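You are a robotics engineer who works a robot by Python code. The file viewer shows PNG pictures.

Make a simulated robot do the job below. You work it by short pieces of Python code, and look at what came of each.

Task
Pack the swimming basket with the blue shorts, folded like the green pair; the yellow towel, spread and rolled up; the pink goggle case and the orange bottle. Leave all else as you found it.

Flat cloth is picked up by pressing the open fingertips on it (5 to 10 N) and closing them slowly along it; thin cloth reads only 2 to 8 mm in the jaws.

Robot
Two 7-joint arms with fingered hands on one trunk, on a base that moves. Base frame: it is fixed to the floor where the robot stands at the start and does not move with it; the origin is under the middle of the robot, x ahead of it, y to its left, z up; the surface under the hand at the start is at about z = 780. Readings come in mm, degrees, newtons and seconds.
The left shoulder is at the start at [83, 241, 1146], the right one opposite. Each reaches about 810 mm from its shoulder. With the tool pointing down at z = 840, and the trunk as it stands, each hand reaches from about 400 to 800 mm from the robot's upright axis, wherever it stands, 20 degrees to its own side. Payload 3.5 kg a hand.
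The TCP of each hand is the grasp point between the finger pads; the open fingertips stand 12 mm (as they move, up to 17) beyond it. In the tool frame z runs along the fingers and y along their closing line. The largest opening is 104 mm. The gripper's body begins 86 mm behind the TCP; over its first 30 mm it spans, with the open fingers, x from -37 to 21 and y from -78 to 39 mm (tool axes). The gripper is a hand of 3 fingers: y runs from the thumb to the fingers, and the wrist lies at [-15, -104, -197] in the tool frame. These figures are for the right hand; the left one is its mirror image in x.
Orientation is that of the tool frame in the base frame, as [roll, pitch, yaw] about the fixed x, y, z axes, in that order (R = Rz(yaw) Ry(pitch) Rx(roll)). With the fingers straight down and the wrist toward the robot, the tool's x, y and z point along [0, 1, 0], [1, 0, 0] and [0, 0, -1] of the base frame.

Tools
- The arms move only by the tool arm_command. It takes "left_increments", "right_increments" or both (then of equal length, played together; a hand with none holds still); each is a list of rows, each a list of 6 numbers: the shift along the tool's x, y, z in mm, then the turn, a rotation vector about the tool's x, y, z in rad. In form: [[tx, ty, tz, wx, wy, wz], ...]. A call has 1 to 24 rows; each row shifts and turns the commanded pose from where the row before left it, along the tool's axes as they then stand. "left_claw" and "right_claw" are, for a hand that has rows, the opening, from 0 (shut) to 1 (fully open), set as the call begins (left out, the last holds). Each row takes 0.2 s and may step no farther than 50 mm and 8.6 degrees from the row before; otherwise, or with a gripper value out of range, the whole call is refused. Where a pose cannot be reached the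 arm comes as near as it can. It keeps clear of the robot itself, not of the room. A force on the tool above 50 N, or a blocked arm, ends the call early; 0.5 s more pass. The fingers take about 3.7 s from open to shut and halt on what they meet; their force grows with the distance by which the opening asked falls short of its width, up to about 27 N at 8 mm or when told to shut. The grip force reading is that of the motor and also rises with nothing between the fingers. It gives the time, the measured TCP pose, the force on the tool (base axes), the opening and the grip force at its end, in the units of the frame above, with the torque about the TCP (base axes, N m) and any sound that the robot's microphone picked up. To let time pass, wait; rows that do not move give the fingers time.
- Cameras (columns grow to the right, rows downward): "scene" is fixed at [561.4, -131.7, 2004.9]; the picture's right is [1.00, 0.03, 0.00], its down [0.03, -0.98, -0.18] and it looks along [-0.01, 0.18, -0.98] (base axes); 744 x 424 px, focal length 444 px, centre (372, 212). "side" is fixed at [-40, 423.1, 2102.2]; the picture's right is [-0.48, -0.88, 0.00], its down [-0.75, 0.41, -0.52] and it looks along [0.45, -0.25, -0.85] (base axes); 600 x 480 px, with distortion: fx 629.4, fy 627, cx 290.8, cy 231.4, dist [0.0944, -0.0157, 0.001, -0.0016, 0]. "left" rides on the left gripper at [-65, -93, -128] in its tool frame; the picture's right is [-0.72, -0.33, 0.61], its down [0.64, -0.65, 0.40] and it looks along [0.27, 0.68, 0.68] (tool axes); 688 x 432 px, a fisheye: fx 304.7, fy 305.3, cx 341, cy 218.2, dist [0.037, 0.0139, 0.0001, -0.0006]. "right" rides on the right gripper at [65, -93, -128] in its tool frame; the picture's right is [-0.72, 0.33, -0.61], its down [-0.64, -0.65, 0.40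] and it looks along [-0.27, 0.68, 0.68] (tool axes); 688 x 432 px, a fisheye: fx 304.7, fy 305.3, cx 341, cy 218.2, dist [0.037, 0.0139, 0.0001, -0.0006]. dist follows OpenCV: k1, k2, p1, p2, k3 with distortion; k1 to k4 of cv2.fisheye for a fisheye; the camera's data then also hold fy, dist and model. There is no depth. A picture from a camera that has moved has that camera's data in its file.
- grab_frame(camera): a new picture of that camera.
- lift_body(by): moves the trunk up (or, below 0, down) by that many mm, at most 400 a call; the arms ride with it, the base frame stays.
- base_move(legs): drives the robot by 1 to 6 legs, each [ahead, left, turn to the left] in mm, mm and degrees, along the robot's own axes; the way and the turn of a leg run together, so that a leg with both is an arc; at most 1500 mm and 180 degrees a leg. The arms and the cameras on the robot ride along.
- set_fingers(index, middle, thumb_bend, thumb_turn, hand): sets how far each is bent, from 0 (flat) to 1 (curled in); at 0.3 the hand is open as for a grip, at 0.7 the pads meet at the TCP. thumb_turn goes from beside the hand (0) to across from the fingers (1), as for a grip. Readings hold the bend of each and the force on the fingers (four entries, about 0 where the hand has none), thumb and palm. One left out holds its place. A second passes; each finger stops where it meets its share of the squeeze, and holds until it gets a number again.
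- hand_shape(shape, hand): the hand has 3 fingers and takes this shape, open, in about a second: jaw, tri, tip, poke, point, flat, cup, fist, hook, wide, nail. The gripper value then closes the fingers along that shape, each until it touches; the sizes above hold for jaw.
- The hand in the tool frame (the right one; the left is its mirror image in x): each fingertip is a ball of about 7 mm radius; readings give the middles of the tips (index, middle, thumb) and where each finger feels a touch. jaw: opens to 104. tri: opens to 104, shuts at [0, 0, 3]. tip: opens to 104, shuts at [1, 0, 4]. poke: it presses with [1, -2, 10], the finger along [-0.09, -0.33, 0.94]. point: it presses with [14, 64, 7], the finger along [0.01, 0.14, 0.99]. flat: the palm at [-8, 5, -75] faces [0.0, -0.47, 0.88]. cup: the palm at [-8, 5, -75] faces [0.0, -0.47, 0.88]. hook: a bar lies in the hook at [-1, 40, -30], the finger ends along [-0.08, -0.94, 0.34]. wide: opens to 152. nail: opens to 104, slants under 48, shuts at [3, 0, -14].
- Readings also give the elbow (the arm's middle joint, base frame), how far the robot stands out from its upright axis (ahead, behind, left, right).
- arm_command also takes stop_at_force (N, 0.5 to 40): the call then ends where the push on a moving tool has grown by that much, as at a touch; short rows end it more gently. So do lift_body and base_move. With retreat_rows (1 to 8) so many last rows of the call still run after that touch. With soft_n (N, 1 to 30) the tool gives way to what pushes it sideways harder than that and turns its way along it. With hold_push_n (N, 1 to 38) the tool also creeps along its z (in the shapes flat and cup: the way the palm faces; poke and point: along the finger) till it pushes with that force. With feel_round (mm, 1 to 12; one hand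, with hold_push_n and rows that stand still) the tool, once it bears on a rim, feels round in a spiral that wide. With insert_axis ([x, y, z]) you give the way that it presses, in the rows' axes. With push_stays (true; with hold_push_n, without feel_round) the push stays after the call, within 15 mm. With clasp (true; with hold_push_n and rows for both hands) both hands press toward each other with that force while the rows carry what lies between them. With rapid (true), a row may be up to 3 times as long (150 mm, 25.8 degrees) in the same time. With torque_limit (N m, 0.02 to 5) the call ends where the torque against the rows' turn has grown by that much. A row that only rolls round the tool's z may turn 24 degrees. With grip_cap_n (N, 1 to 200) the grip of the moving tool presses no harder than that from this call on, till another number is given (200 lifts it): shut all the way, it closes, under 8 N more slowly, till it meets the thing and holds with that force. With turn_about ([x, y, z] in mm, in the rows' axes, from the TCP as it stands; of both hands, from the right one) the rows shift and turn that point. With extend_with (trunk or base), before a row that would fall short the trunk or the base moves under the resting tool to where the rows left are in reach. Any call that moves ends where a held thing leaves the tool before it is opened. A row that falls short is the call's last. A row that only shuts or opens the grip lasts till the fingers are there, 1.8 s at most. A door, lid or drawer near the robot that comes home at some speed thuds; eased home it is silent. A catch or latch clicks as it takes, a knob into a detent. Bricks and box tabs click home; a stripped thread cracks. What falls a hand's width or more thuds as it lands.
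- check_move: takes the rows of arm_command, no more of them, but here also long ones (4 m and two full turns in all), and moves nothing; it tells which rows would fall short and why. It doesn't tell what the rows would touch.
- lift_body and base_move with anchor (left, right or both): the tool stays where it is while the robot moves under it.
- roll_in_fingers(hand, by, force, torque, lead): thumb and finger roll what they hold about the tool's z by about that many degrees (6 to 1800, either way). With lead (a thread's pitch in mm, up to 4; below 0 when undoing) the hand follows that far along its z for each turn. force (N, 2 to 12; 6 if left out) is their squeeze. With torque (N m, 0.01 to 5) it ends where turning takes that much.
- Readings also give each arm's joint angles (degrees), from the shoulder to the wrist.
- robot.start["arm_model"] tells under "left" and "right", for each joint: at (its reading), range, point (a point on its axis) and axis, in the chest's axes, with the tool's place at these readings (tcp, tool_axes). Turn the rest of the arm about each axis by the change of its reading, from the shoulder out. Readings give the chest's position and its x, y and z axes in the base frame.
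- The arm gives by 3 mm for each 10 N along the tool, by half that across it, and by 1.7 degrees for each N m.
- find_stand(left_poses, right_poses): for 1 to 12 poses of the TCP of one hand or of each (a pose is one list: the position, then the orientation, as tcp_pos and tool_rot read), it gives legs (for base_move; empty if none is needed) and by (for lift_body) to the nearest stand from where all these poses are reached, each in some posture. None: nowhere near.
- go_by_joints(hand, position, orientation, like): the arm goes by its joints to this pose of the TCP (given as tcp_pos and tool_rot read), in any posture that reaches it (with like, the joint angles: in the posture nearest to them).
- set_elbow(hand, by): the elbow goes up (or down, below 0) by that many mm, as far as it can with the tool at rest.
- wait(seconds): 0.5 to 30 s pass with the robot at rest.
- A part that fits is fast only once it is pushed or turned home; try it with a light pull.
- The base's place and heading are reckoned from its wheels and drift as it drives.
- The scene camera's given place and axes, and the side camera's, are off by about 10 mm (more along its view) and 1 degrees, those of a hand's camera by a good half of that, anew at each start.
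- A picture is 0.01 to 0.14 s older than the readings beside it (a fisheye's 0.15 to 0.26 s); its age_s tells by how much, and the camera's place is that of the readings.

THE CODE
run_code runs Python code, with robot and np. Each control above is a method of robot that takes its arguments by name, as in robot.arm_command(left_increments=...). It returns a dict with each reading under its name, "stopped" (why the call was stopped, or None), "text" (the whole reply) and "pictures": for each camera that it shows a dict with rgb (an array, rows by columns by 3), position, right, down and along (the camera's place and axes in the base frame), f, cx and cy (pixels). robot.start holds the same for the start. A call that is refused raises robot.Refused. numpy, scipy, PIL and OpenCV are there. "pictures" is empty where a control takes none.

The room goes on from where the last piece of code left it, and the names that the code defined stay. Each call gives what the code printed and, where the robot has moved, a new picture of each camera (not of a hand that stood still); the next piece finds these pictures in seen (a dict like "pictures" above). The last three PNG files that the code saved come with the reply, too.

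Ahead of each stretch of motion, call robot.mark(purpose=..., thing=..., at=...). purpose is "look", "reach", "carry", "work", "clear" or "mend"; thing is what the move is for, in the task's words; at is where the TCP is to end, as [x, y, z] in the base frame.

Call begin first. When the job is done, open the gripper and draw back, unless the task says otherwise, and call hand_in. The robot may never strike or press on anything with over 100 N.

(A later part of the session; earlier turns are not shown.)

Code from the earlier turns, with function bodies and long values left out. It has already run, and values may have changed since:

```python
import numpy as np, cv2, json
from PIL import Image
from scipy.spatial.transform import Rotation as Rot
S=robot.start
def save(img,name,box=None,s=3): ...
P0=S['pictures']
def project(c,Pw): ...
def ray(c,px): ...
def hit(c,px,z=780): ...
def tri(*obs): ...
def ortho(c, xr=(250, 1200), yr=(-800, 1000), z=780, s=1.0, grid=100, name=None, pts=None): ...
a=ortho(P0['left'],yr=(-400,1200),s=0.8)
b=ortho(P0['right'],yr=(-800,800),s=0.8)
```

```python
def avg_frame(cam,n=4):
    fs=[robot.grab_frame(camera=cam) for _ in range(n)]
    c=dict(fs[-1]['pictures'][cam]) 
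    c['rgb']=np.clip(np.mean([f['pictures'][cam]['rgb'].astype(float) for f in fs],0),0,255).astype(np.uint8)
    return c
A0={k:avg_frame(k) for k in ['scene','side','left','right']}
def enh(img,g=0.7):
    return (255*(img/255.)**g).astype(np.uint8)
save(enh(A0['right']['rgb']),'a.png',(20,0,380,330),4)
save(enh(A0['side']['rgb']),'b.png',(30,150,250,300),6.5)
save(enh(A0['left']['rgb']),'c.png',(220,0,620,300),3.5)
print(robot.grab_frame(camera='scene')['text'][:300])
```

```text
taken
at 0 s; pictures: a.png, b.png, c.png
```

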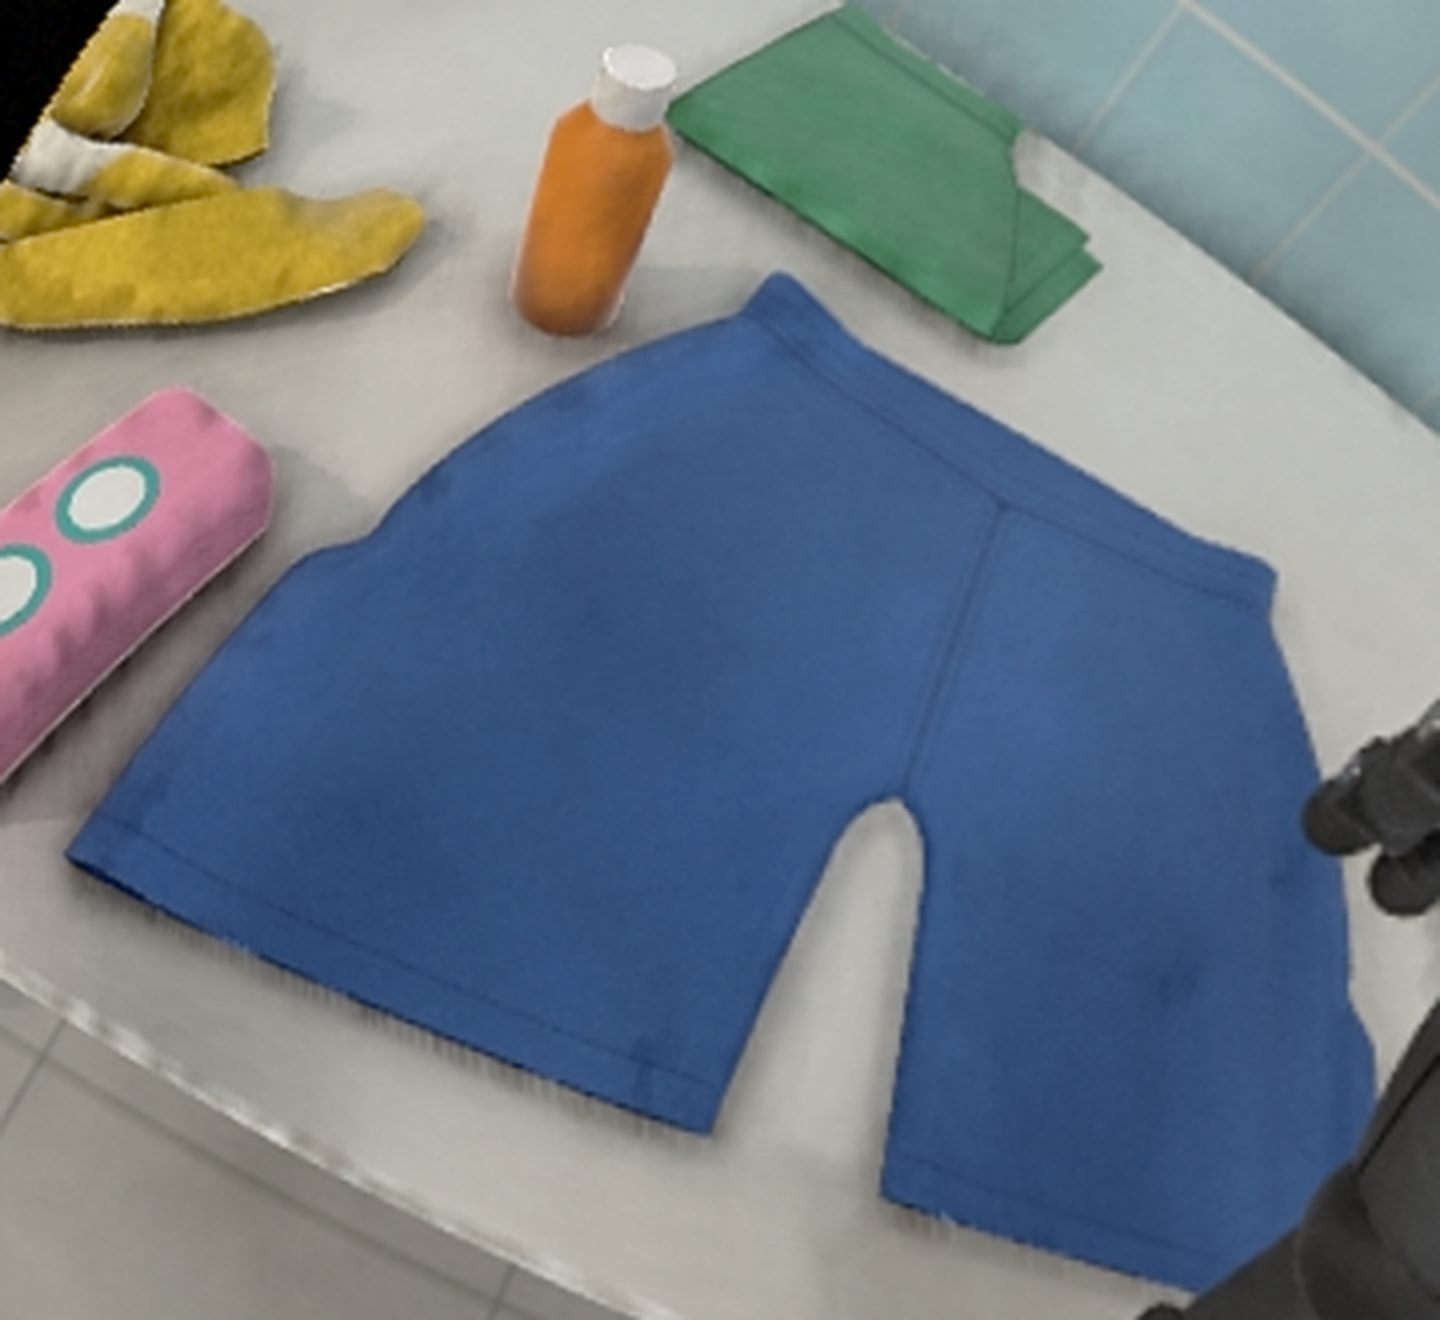

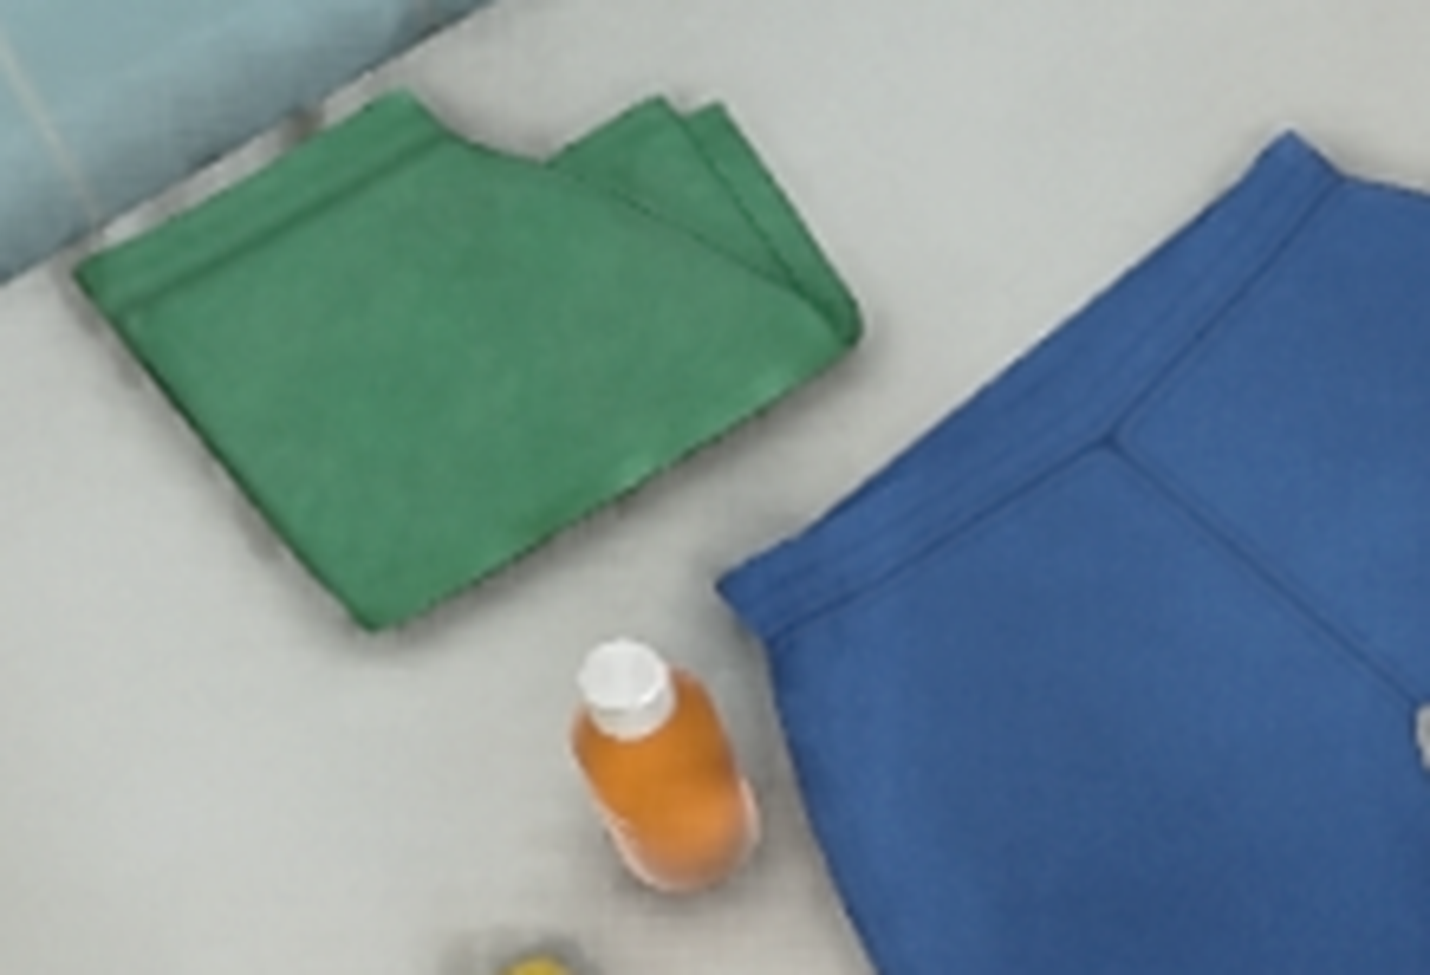

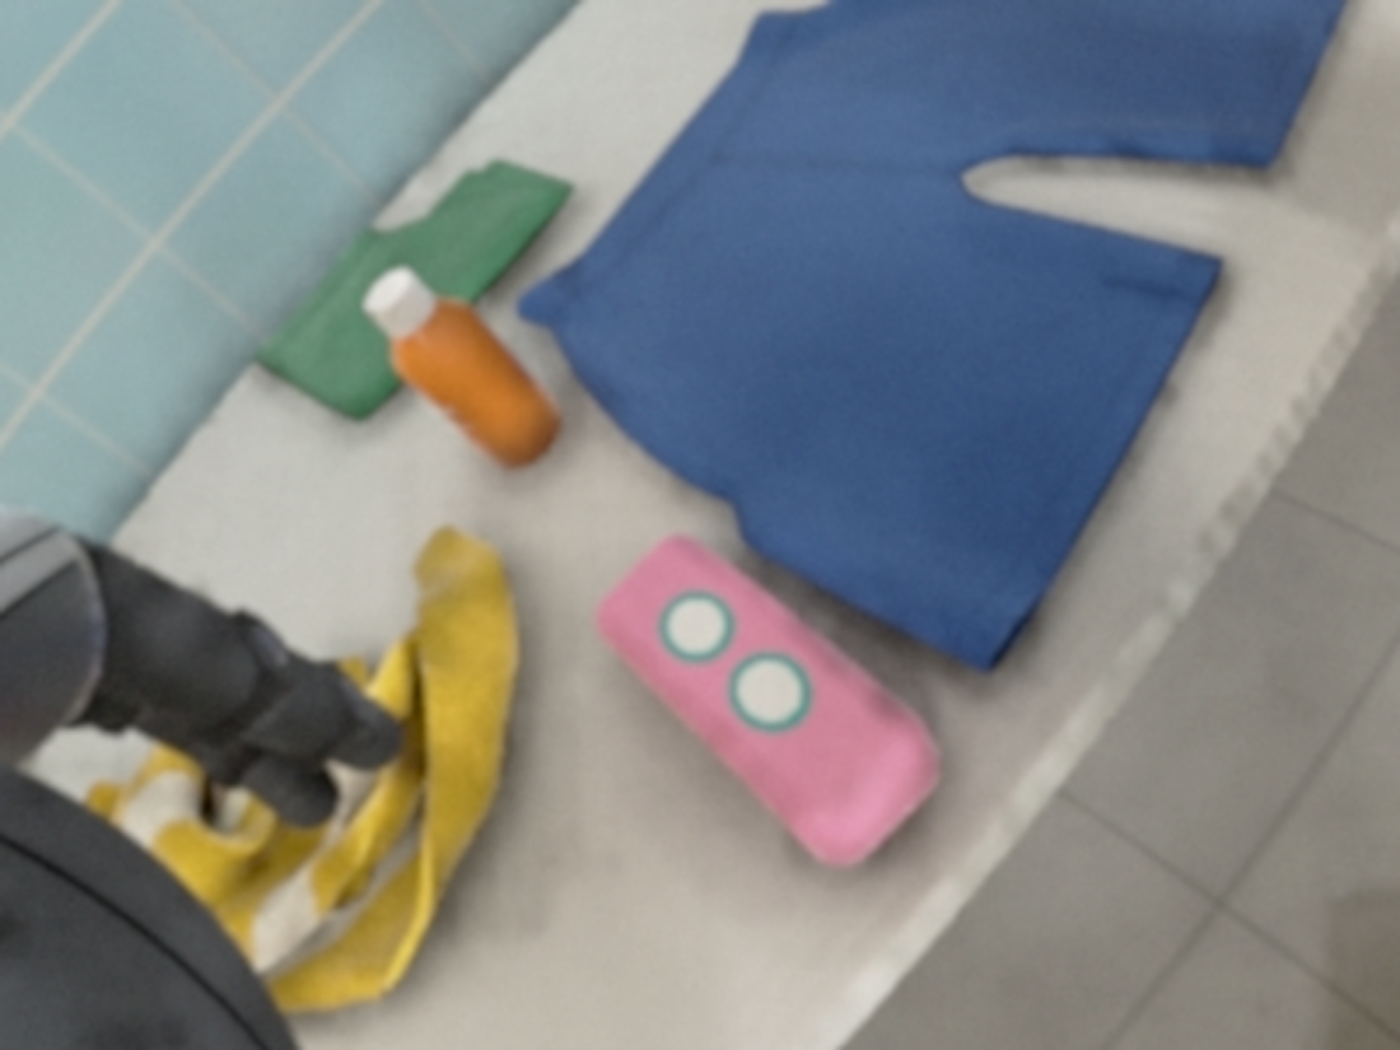

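```python
from scipy.optimize import least_squares
def cp(d,x0,y0,s): return {k:(x0+v[0]/s-0.5,y0+v[1]/s-0.5) for k,v in d.items()}
OB={}
OB['right']=cp(dict(LO=(66,855),LI=(710,1134),RI=(881,1196),CR=(893,799),V=(1003,507),WL=(778,272),WR=(1276,570),cap=(641,67),lf=(108,500),gA=(1089,238),gB=(1102,266),gWL=(843,4),gWR=(1028,130),gF=(668,112)),20,0,4)
OB['side']=cp(dict(V=(1108,440),WL=(715,583),WR=(1291,130),cap=(623,677),gA=(662,95),gB=(720,102),gWL=(73,270),gWR=(404,91),gF=(370,630)),30,150,6.5)
OB['side'].update(cp(dict(LO=(541,922),LI=(708,762),RI=(755,718),CR=(624,649),lf=(425,874),ln=(452,915),bFL=(625,201),bNL=(884,447)),0,0,2.5))
OB['left']=cp(dict(LO=(990,670),LI=(1223,260),RI=(1271,166),CR=(961,178),V=(716,158),WL=(519,306),WR=(759,15),cap=(391,291),lf=(696,627),ln=(770,692),gB=(497,161),gF=(361,418),gWL=(258,356)),220,0,3.5)
OB['scene']=cp(dict(LO=(110,382),RI=(189,650),CR=(327,577),V=(497,526),WL=(502,370),WR=(604,658),cap=(428,270),lf=(188,303),ln=(141,307),gA=(740,443),gB=(728,462),gWL=(755,224),gWR=(787,358),gF=(546,259),bNL=(358,908),bFL=(858,836)),290,0,3)
cams=['scene','side','left','right']
names=sorted({k for c in cams for k in OB[c]})
def adj(c,p):
    # p: shift (mm) and rotation (rad) in the camera's own axes
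    M=np.stack([c['right'],c['down'],c['along']],1); M2=M@Rot.from_rotvec(p[3:]).as_matrix()
    d=dict(c); d['position']=c['position']+M@p[:3]; d['right'],d['down'],d['along']=M2.T; return d
X0=np.array([tri(*[(A0[c],OB[c][n]) for c in cams if n in OB[c]])[0] for n in names])
def res(x):
    r=[]; X=x[24:].reshape(-1,3)
    for i,c in enumerate(cams):
        p=x[6*i:6*i+6]; cc=adj(A0[c],p); k=1 if i<2 else 0.55
        r+=list(p[:3]/(np.array([6,6,12])*k))+list(p[3:]/np.radians(0.6*k))
        for n,px in OB[c].items(): r+=list((project(cc,X[names.index(n)])-px)/0.6)
    for n in ['LO','LI','RI','CR','gB']: r.append((X[names.index(n),2]-785)/3)
    return np.array(r)
sol=least_squares(res,np.r_[np.zeros(24),X0.ravel()],loss='soft_l1',x_scale='jac')
CAL={c:sol.x[6*i:6*i+6] for i,c in enumerate(cams)}
for c in cams: print(c,CAL[c][:3],np.degrees(CAL[c][3:]).round(2).tolist())
PT=dict(zip(names,sol.x[24:].reshape(-1,3)))
for n in names: print(n,PT[n],[ (c,np.round(project(adj(A0[c],CAL[c]),PT[n])-OB[c][n],1).tolist()) for c in cams if n in OB[c]])
def Rm(rpy): return Rot.from_euler('xyz',rpy,degrees=True).as_matrix()
for h,nm in (('right','a.png'),('left','b.png')):
    im=cv2.resize(enh(A0[h]['rgb'],0.55),None,fx=4,fy=4,interpolation=cv2.INTER_CUBIC)
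    for cc,col in((A0[h],(255,0,0)),(adj(A0[h],CAL[h]),(0,255,0))):
        for t in S[h+'_fingertips']:
            w=np.array(S[h+'_tcp_pos'])+Rm(S[h+'_tool_rot'])@np.array(t); u=project(cc,w); rr=7/np.linalg.norm(w-cc['position'])*305*4
            cv2.circle(im,tuple(((u+0.5)*4).astype(int).tolist()),int(rr),col,1)
    Image.fromarray(im[640:1700,1000:1800]).save(nm)
```

```text
scene [ 0.  -0.2 11.2] [0.26, 0.24, -0.06]
side [ 0.3  3.1 -3.2] [-0.08, 0.38, -0.5]
left [-0.5 -0.1  7.2] [0.05, -0.6, -0.38]
right [ 2.6 -0.  -9.9] [-0.94, -0.08, 0.19]
CR [631.5 157.7 783.5] [('scene', [-0.4, -0.6]), ('side', [-1.3, -0.2]), ('left', [0.5, 0.1]), ('right', [0.5, 0.0])]
LI [488.2 138.6 783.2] [('side', [0.6, -0.5]), ('left', [-0.1, -0.1]), ('right', [-0.4, -0.0])]
LO [421.  339.  787.7] [('scene', [-0.3, 0.4]), ('side', [-0.2, 0.7]), ('left', [-0.4, -0.2]), ('right', [0.2, 0.2])]
RI [505.   82.2 786.1] [('scene', [-0.6, 0.2]), ('side', [-0.2, 0.2]), ('left', [-0.6, 0.1]), ('right', [0.3, 0.2])]
V [791.4 208.8 785.6] [('scene', [0.1, 0.2]), ('side', [0.1, 0.1]), ('left', [0.3, 0.1]), ('right', [-0.0, -0.5])]
WL [794.7 359.9 797.9] [('scene', [0.1, -0.2]), ('side', [1.2, -0.5]), ('left', [-0.3, 0.3]), ('right', [-0.2, 0.1])]
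WR [888.6  87.9 791.9] [('scene', [0.4, -0.9]), ('side', [-1.1, -0.1]), ('left', [1.3, -0.9]), ('right', [-0.2, 0.5])]
bFL [1076.4  -74.4  866.8] [('scene', [-0.3, 0.3]), ('side', [-0.5, -0.2])]
bNL [ 657.8 -143.6  882. ] [('scene', [0.3, -0.3]), ('side', [0.5, 0.1])]
cap [709.6 407.6 900.2] [('scene', [-0.1, 0.4]), ('side', [-0.0, -0.2]), ('left', [-0.1, 0.1]), ('right', [-0.1, -0.0])]
gA [1022.2  297.   787.2] [('scene', [0.0, 0.1]), ('side', [-0.1, 0.3]), ('right', [0.2, -0.0])]
gB [1011.1  278.5  784.2] [('scene', [-0.0, 0.2]), ('side', [-0.4, 0.2]), ('left', [-0.1, -0.7]), ('right', [-0.1, 0.2])]
gF [839.5 477.6 791.9] [('scene', [0.1, -0.2]), ('side', [0.3, -0.5]), ('left', [-0.0, 0.1]), ('right', [-0.3, 0.0])]
gWL [1044.8  522.2  789.2] [('scene', [-0.1, -0.2]), ('side', [0.4, 0.1]), ('left', [-0.6, 0.8]), ('right', [1.2, 0.2])]
gWR [1070.7  383.5  788.5] [('scene', [0.2, 0.0]), ('side', [0.3, -0.2]), ('right', [-0.5, -0.2])]
lf [495.8 408.  818.9] [('scene', [0.3, 0.2]), ('side', [0.2, 0.2]), ('left', [0.4, 0.1]), ('right', [0.0, -0.8])]
ln [451.5 403.  819.6] [('scene', [0.2, -0.0]), ('side', [-0.2, 0.4]), ('left', [0.1, -0.2])]
at 0 s; pictures: a.png, b.png
```

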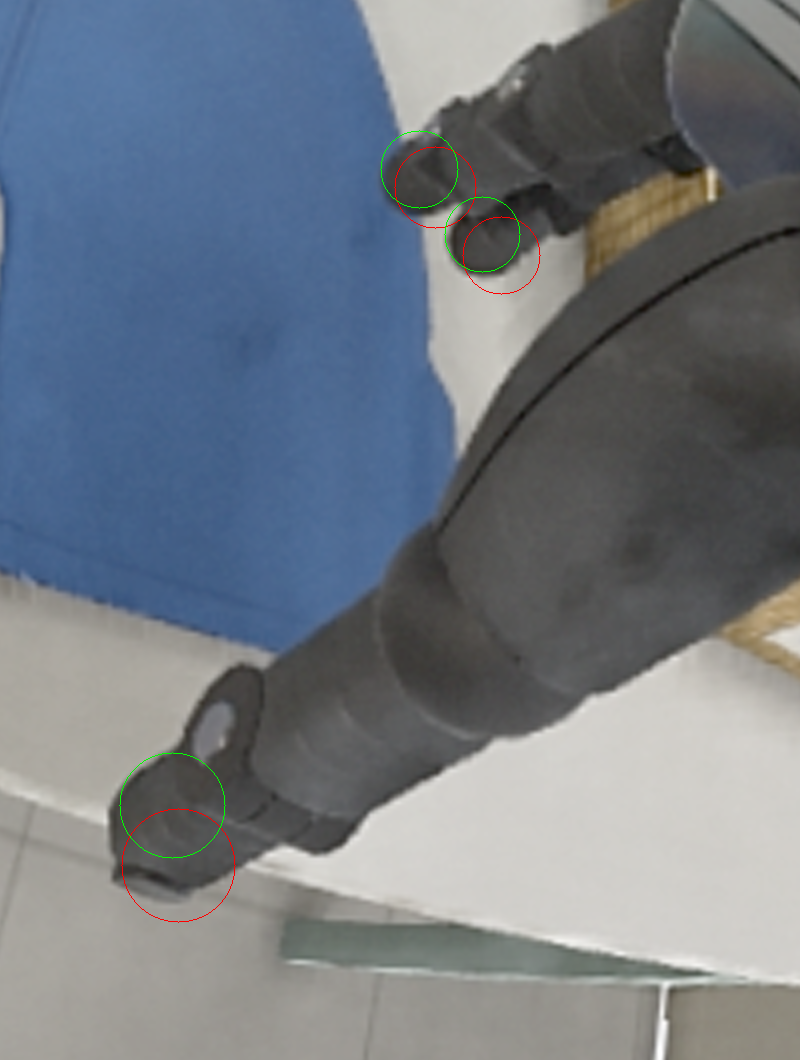

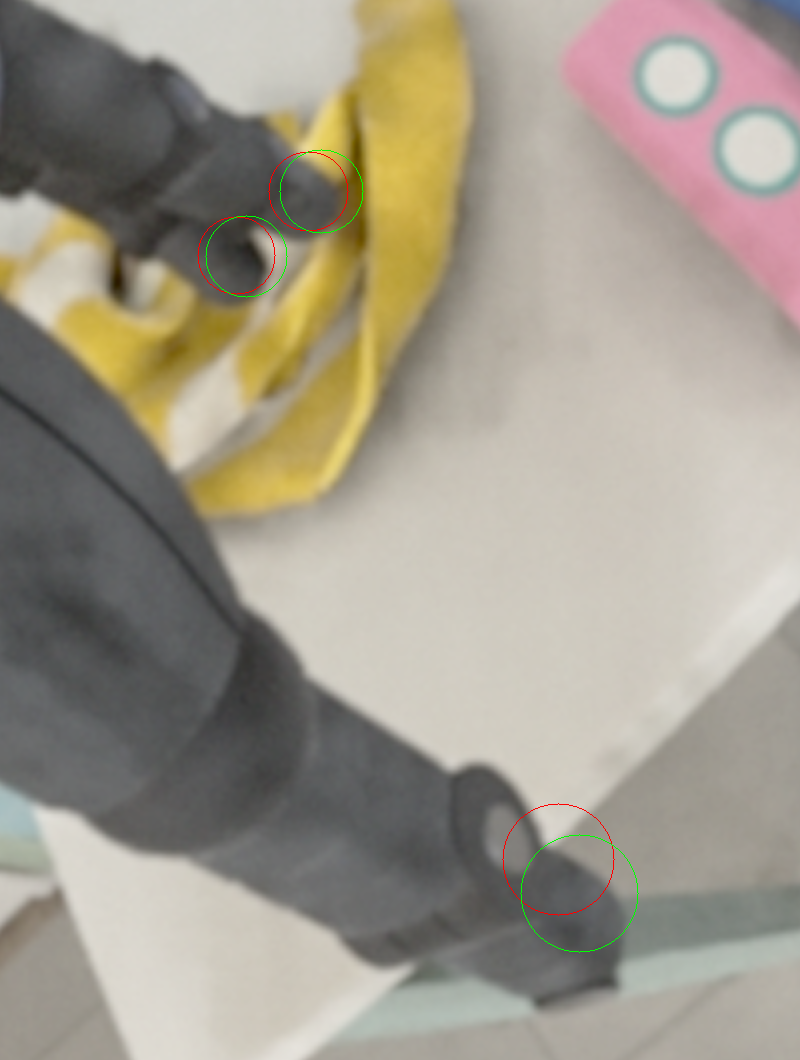

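```python
TIP={'right':[(418,178),(483,242),(165,828)],'left':[(305,203),(228,270),(568,912)]}
def res2(x):
    r=list(res(x))
    for h in TIP:
        i=cams.index(h); cc=adj(A0[h],x[6*i:6*i+6])
        for t,q,sg in zip(S[h+'_fingertips'],TIP[h],(1.2,1.2,3)):
            w=np.array(S[h+'_tcp_pos'])+Rm(S[h+'_tool_rot'])@np.array(t)
            r+=list((project(cc,w)-np.array([(1000+q[0])/4-.5,(640+q[1])/4-.5]))/sg)
    return np.array(r)
sol=least_squares(res2,sol.x,loss='soft_l1',x_scale='jac')
CAL={c:sol.x[6*i:6*i+6] for i,c in enumerate(cams)}
for c in cams: print(c,CAL[c][:3],np.degrees(CAL[c][3:]).round(2).tolist())
PT=dict(zip(names,sol.x[24:].reshape(-1,3)))
C0={c:adj(A0[c],CAL[c]) for c in cams}
PT['RO']=hit(C0['scene'],(290+254/3-.5,871/3-.5),786)
for n in PT: print(n,PT[n])
sc=lambda X,Y,z=780: hit(C0['scene'],(290+X/3-.5,Y/3-.5),z)
sd=lambda X,Y,z=780: hit(C0['side'],(X/2.5-.5,Y/2.5-.5),z)
e=[sc(12,20),sc(118,640),sc(225,1265)]; print('front',e, np.degrees(np.arctan2(e[2][0]-e[0][0],e[0][1]-e[2][1])))
e=[sc(708,2),sc(1060,1268)]; print('back',e, np.degrees(np.arctan2(e[1][0]-e[0][0],e[0][1]-e[1][1])))
print('corners',sd(1310,360),sd(862,20),hit(C0['left'],(258,361)),hit(C0['right'],(506,411)))
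print('basket top',sd(625,201,875),sd(884,447,875),sd(1167,260,875),sd(899,44,875),'bottom',sd(877,497),sd(625,252))
save(enh(A0['left']['rgb']),'a.png',(100,100,500,432),3.5)
save(enh(A0['scene']['rgb']),'b.png',(330,0,450,110),10)
save(enh(A0['side']['rgb']),'c.png',(0,280,150,430),8)
```

```text
scene [ 0.6 -0.5 16.8] [0.21, 0.31, -0.16]
side [-0.1  2.8  3.5] [-0.03, 0.37, -0.62]
left [ 1.9 -2.  10.5] [0.08, -0.62, -0.57]
right [ 2.8 -1.1 -6.8] [-0.92, -0.02, 0.03]
CR [633.3 156.9 783.5]
LI [490.7 137.7 783. ]
LO [423.4 337.  787.3]
RI [507.6  81.5 786. ]
V [792.4 208.1 785.6]
WL [795.4 358.5 797.5]
WR [889.3  87.9 792.2]
bFL [1076.5  -73.4  867.1]
bNL [ 659.7 -143.   882.4]
cap [710.5 406.1 899.2]
gA [1022.3  296.4  786.9]
gB [1011.1  277.9  784.1]
gF [840.  475.8 791.2]
gWL [1044.6  520.8  788.3]
gWR [1070.5  382.7  787.9]
lf [497.7 405.9 818.1]
ln [453.5 400.8 818.7]
RO [ 574.4 -115.6  786. ]
front [array([305.8, 722.8, 780. ]), array([443. ,  90.5, 780. ]), array([ 559.4, -445.6,  780. ])] 12.244535265185943
back [array([1010.1,  767.1,  780. ]), array([1270.1, -427.8,  780. ])] 12.275158759013175
corners [ 603.4 -646.6  780. ] [1288.5 -504.2  780. ] [446.3 795.8 780. ] [ 610.7 -670.6  780. ]
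basket top [1068.2  -70.9  875. ] [ 664.8 -145.4  875. ] [ 730.5 -526.   875. ] [1138.8 -453.8  875. ] bottom [ 669.4 -150.7  780. ] [1085.2  -74.4  780. ]
at 0 s; pictures: a.png, b.png, c.png
```

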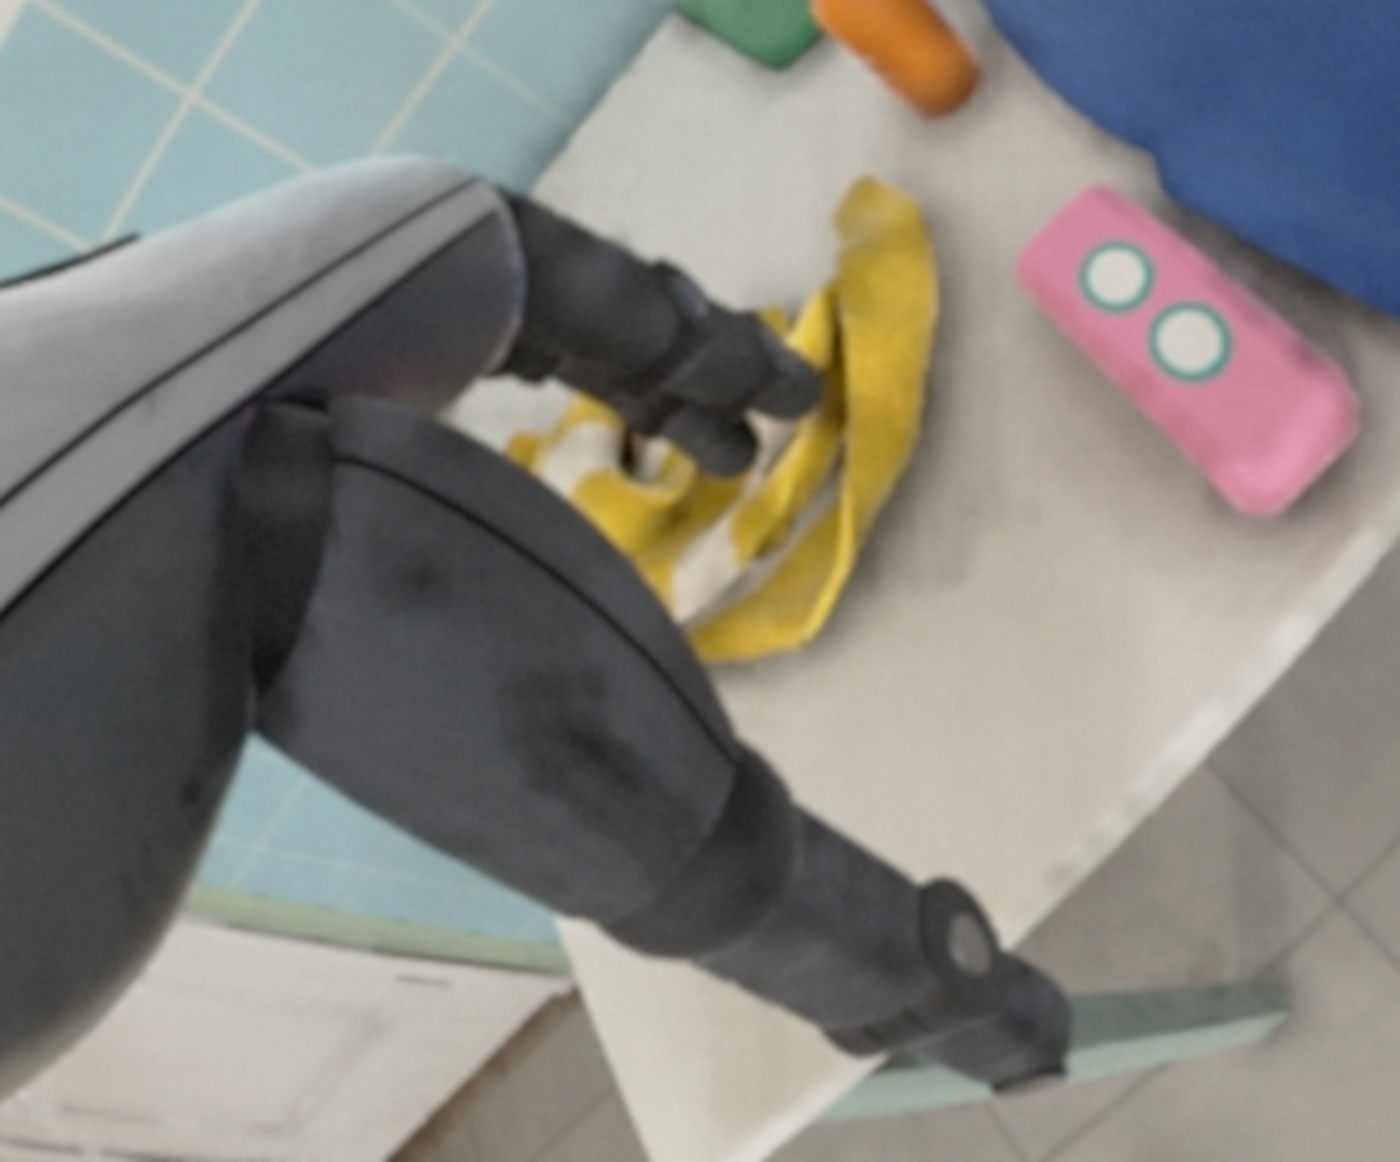

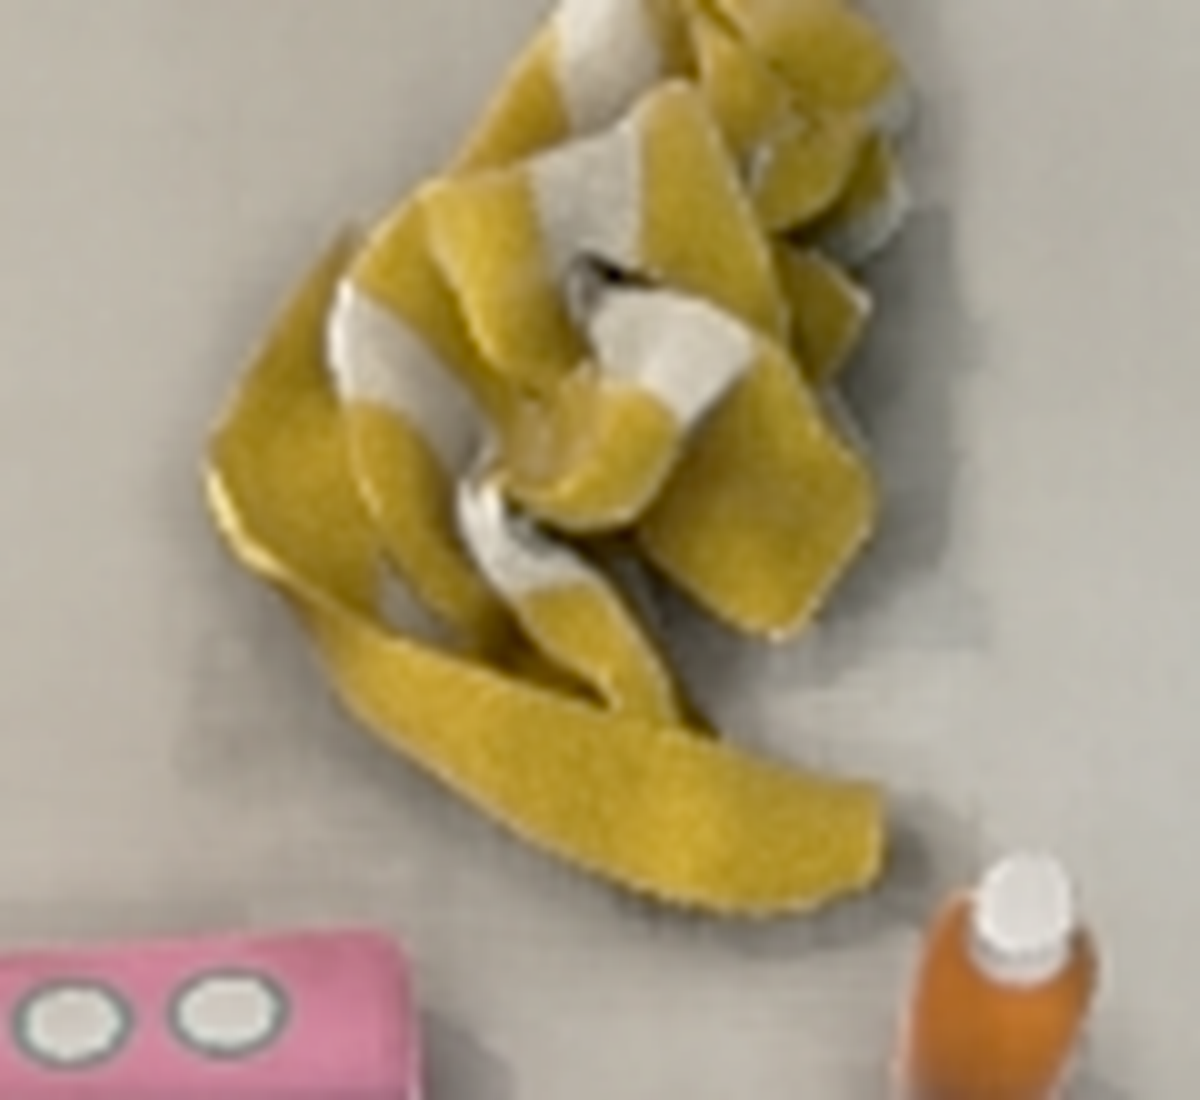

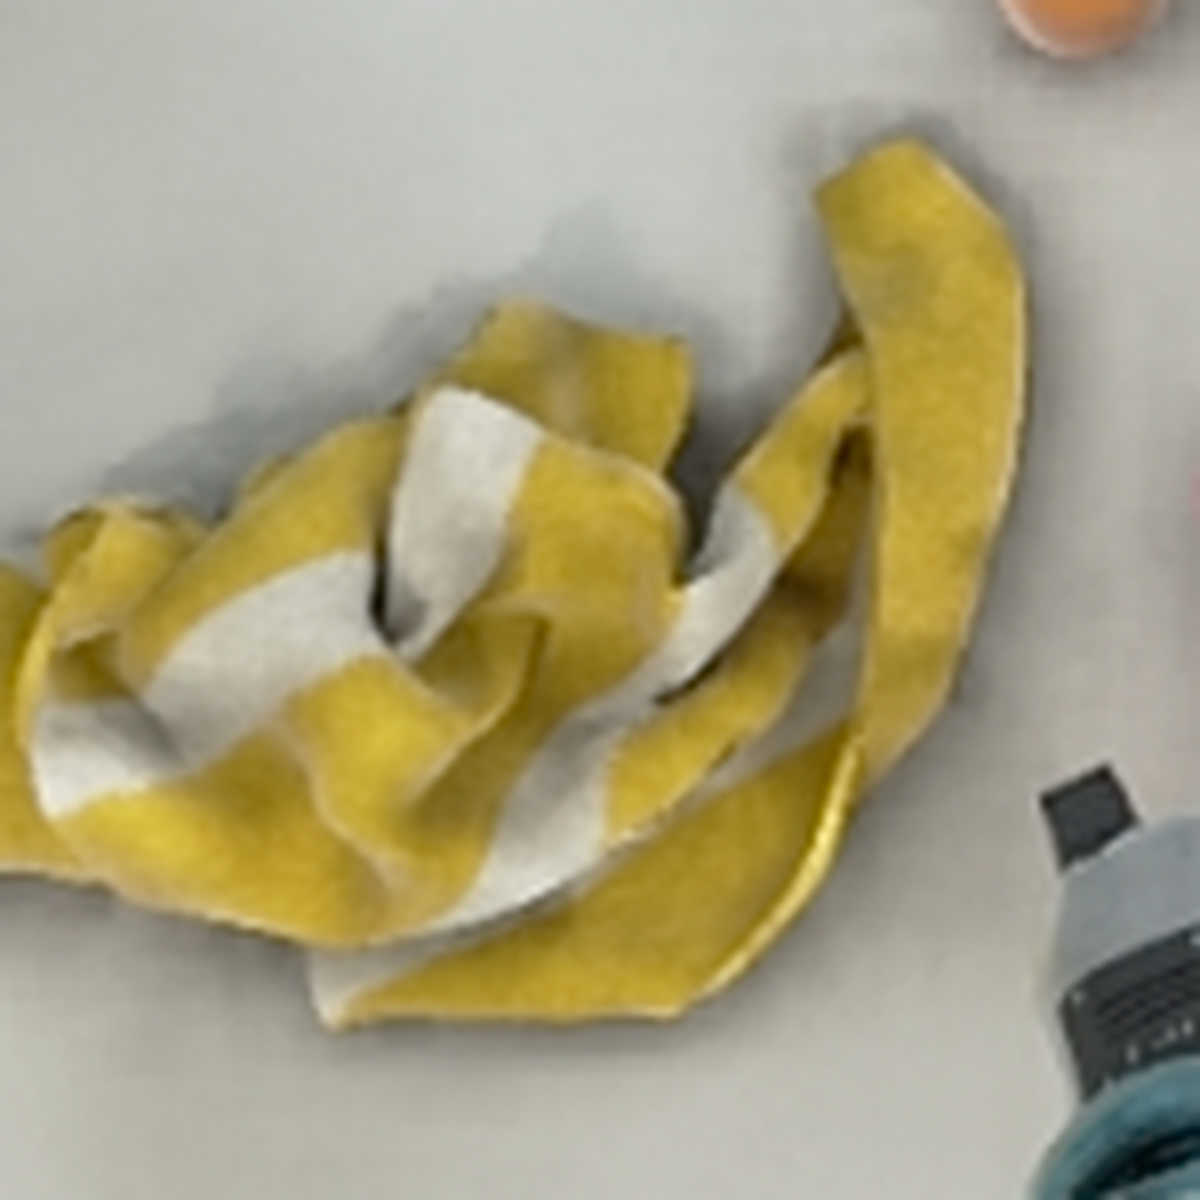

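```python
save(enh(A0['scene']['rgb']),'a.png',(0,0,380,424),3)
save(enh(A0['side']['rgb']),'b.png',(280,130,600,480),3.5)
TH=np.radians(12.25); U=np.array([np.cos(TH),np.sin(TH),0]); V=np.array([-np.sin(TH),np.cos(TH),0]); Z=np.array([0,0,1.])
def uv(p): p=np.asarray(p,float); return np.array([p[:2]@U[:2],p[:2]@V[:2]]+([p[2]] if len(p)>2 else []))
def T(u,v,z=780): return u*U+v*V+z*Z
for n in PT: print(n,uv(PT[n]))
for p in [(443,90.5),(1010,767),(603,-647),(446,796),(669,-151),(1085,-74),(730.5,-526)]: print(uv(p))
def RT(psi,tilt=0,roll=0):
    # psi: heading of tool y (thumb->fingers); tilt>0: fingertips swing toward +tool y; roll about tool y
    return Rm([180,0,90+psi])@Rot.from_euler('x',-tilt,degrees=True).as_matrix()@Rot.from_euler('y',roll,degrees=True).as_matrix()
def pose6(p,R): return list(map(float,p))+list(map(float,Rot.from_matrix(R).as_euler('xyz',degrees=True)))
AS=np.radians(18.0); a_=np.array([np.cos(AS),np.sin(AS),0]); b_=np.array([-np.sin(AS),np.cos(AS),0])
def SH(a,b,z=795): return np.array([499,110,0])+a*a_+b*b_+z*Z
print(RT(0,30))
for nm,L,R_ in [
 ('L hem -72,R waist 60',[pose6(SH(25,220),RT(-60)),pose6(SH(25,-220),RT(-60))],[pose6(SH(335,130),RT(60)),pose6(SH(335,-130),RT(60))]),
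 ('L hem 18,R waist 18',[pose6(SH(25,220),RT(18)),pose6(SH(25,-220),RT(18))],[pose6(SH(335,130),RT(18)),pose6(SH(335,-130),RT(18))]),
 ('L hem -72,R waist 108',[pose6(SH(25,220),RT(-72)),pose6(SH(25,-220),RT(-72))],[pose6(SH(335,130),RT(108)),pose6(SH(335,-130),RT(108))]),
 ('L waist 18,R hem 108',[pose6(SH(335,130),RT(18)),pose6(SH(335,-130),RT(18))],[pose6(SH(25,220),RT(108)),pose6(SH(25,-220),RT(108))]),
 ('L waist 18,R hem 18',[pose6(SH(335,130),RT(18)),pose6(SH(335,-130),RT(18))],[pose6(SH(25,220),RT(18)),pose6(SH(25,-220),RT(18))]),
 ]:
    r=robot.find_stand(left_poses=L,right_poses=R_); print(nm,r)
```

```text
CR [652.2  19.  783.5]
LI [508.7  30.4 783. ]
LO [485.2 239.5 787.3]
RI [513.3 -28.1 786. ]
V [818.5  35.2 785.6]
WL [853.4 181.6 797.5]
WR [ 887.7 -102.8  792.2]
bFL [1036.5 -300.1  867.1]
bNL [ 614.4 -279.7  882.4]
cap [780.5 246.1 899.2]
gA [1061.9   72.7  786.9]
gB [1047.1   57.   784.1]
gF [921.8 286.8 791.2]
gWL [1131.4  287.3  788.3]
gWR [1127.4  146.9  787.9]
lf [572.5 291.1 818.1]
ln [528.3 295.5 818.7]
RO [ 536.8 -234.8  786. ]
[452.1  -5.6]
[1149.7  535.2]
[ 452.  -760.2]
[604.7 683.2]
[ 621.7 -289.5]
[1044.6 -302.5]
[ 602.3 -669. ]
[[ 0.   0.9  0.5]
 [ 1.  -0.  -0. ]
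 [ 0.   0.5 -0.9]]
L hem -72,R waist 60 {'stopped': None, 'text': 'legs: [[225.0, 0.0, 0.0], [0.0, 0.0, 30.0]]\nby: -100.0', 'legs': [[225.0, 0.0, 0.0], [0.0, 0.0, 30.0]], 'by': -100.0, 'pictures': {}}
L hem 18,R waist 18 {'stopped': None, 'text': 'legs: None\nby: None', 'legs': None, 'by': None, 'pictures': {}}
L hem -72,R waist 108 {'stopped': None, 'text': 'legs: [[225.0, 0.0, 0.0], [0.0, 0.0, 30.0]]\nby: -100.0', 'legs': [[225.0, 0.0, 0.0], [0.0, 0.0, 30.0]], 'by': -100.0, 'pictures': {}}
L waist 18,R hem 108 {'stopped': None, 'text': 'legs: [[150.0, 75.0, 0.0]]\nby: -200.0', 'legs': [[150.0, 75.0, 0.0]], 'by': -200.0, 'pictures': {}}
L waist 18,R hem 18 {'stopped': None, 'text': 'legs: None\nby: None', 'legs': None, 'by': None, 'pictures': {}}
at 0 s; pictures: scene, side, a.png, b.png
```

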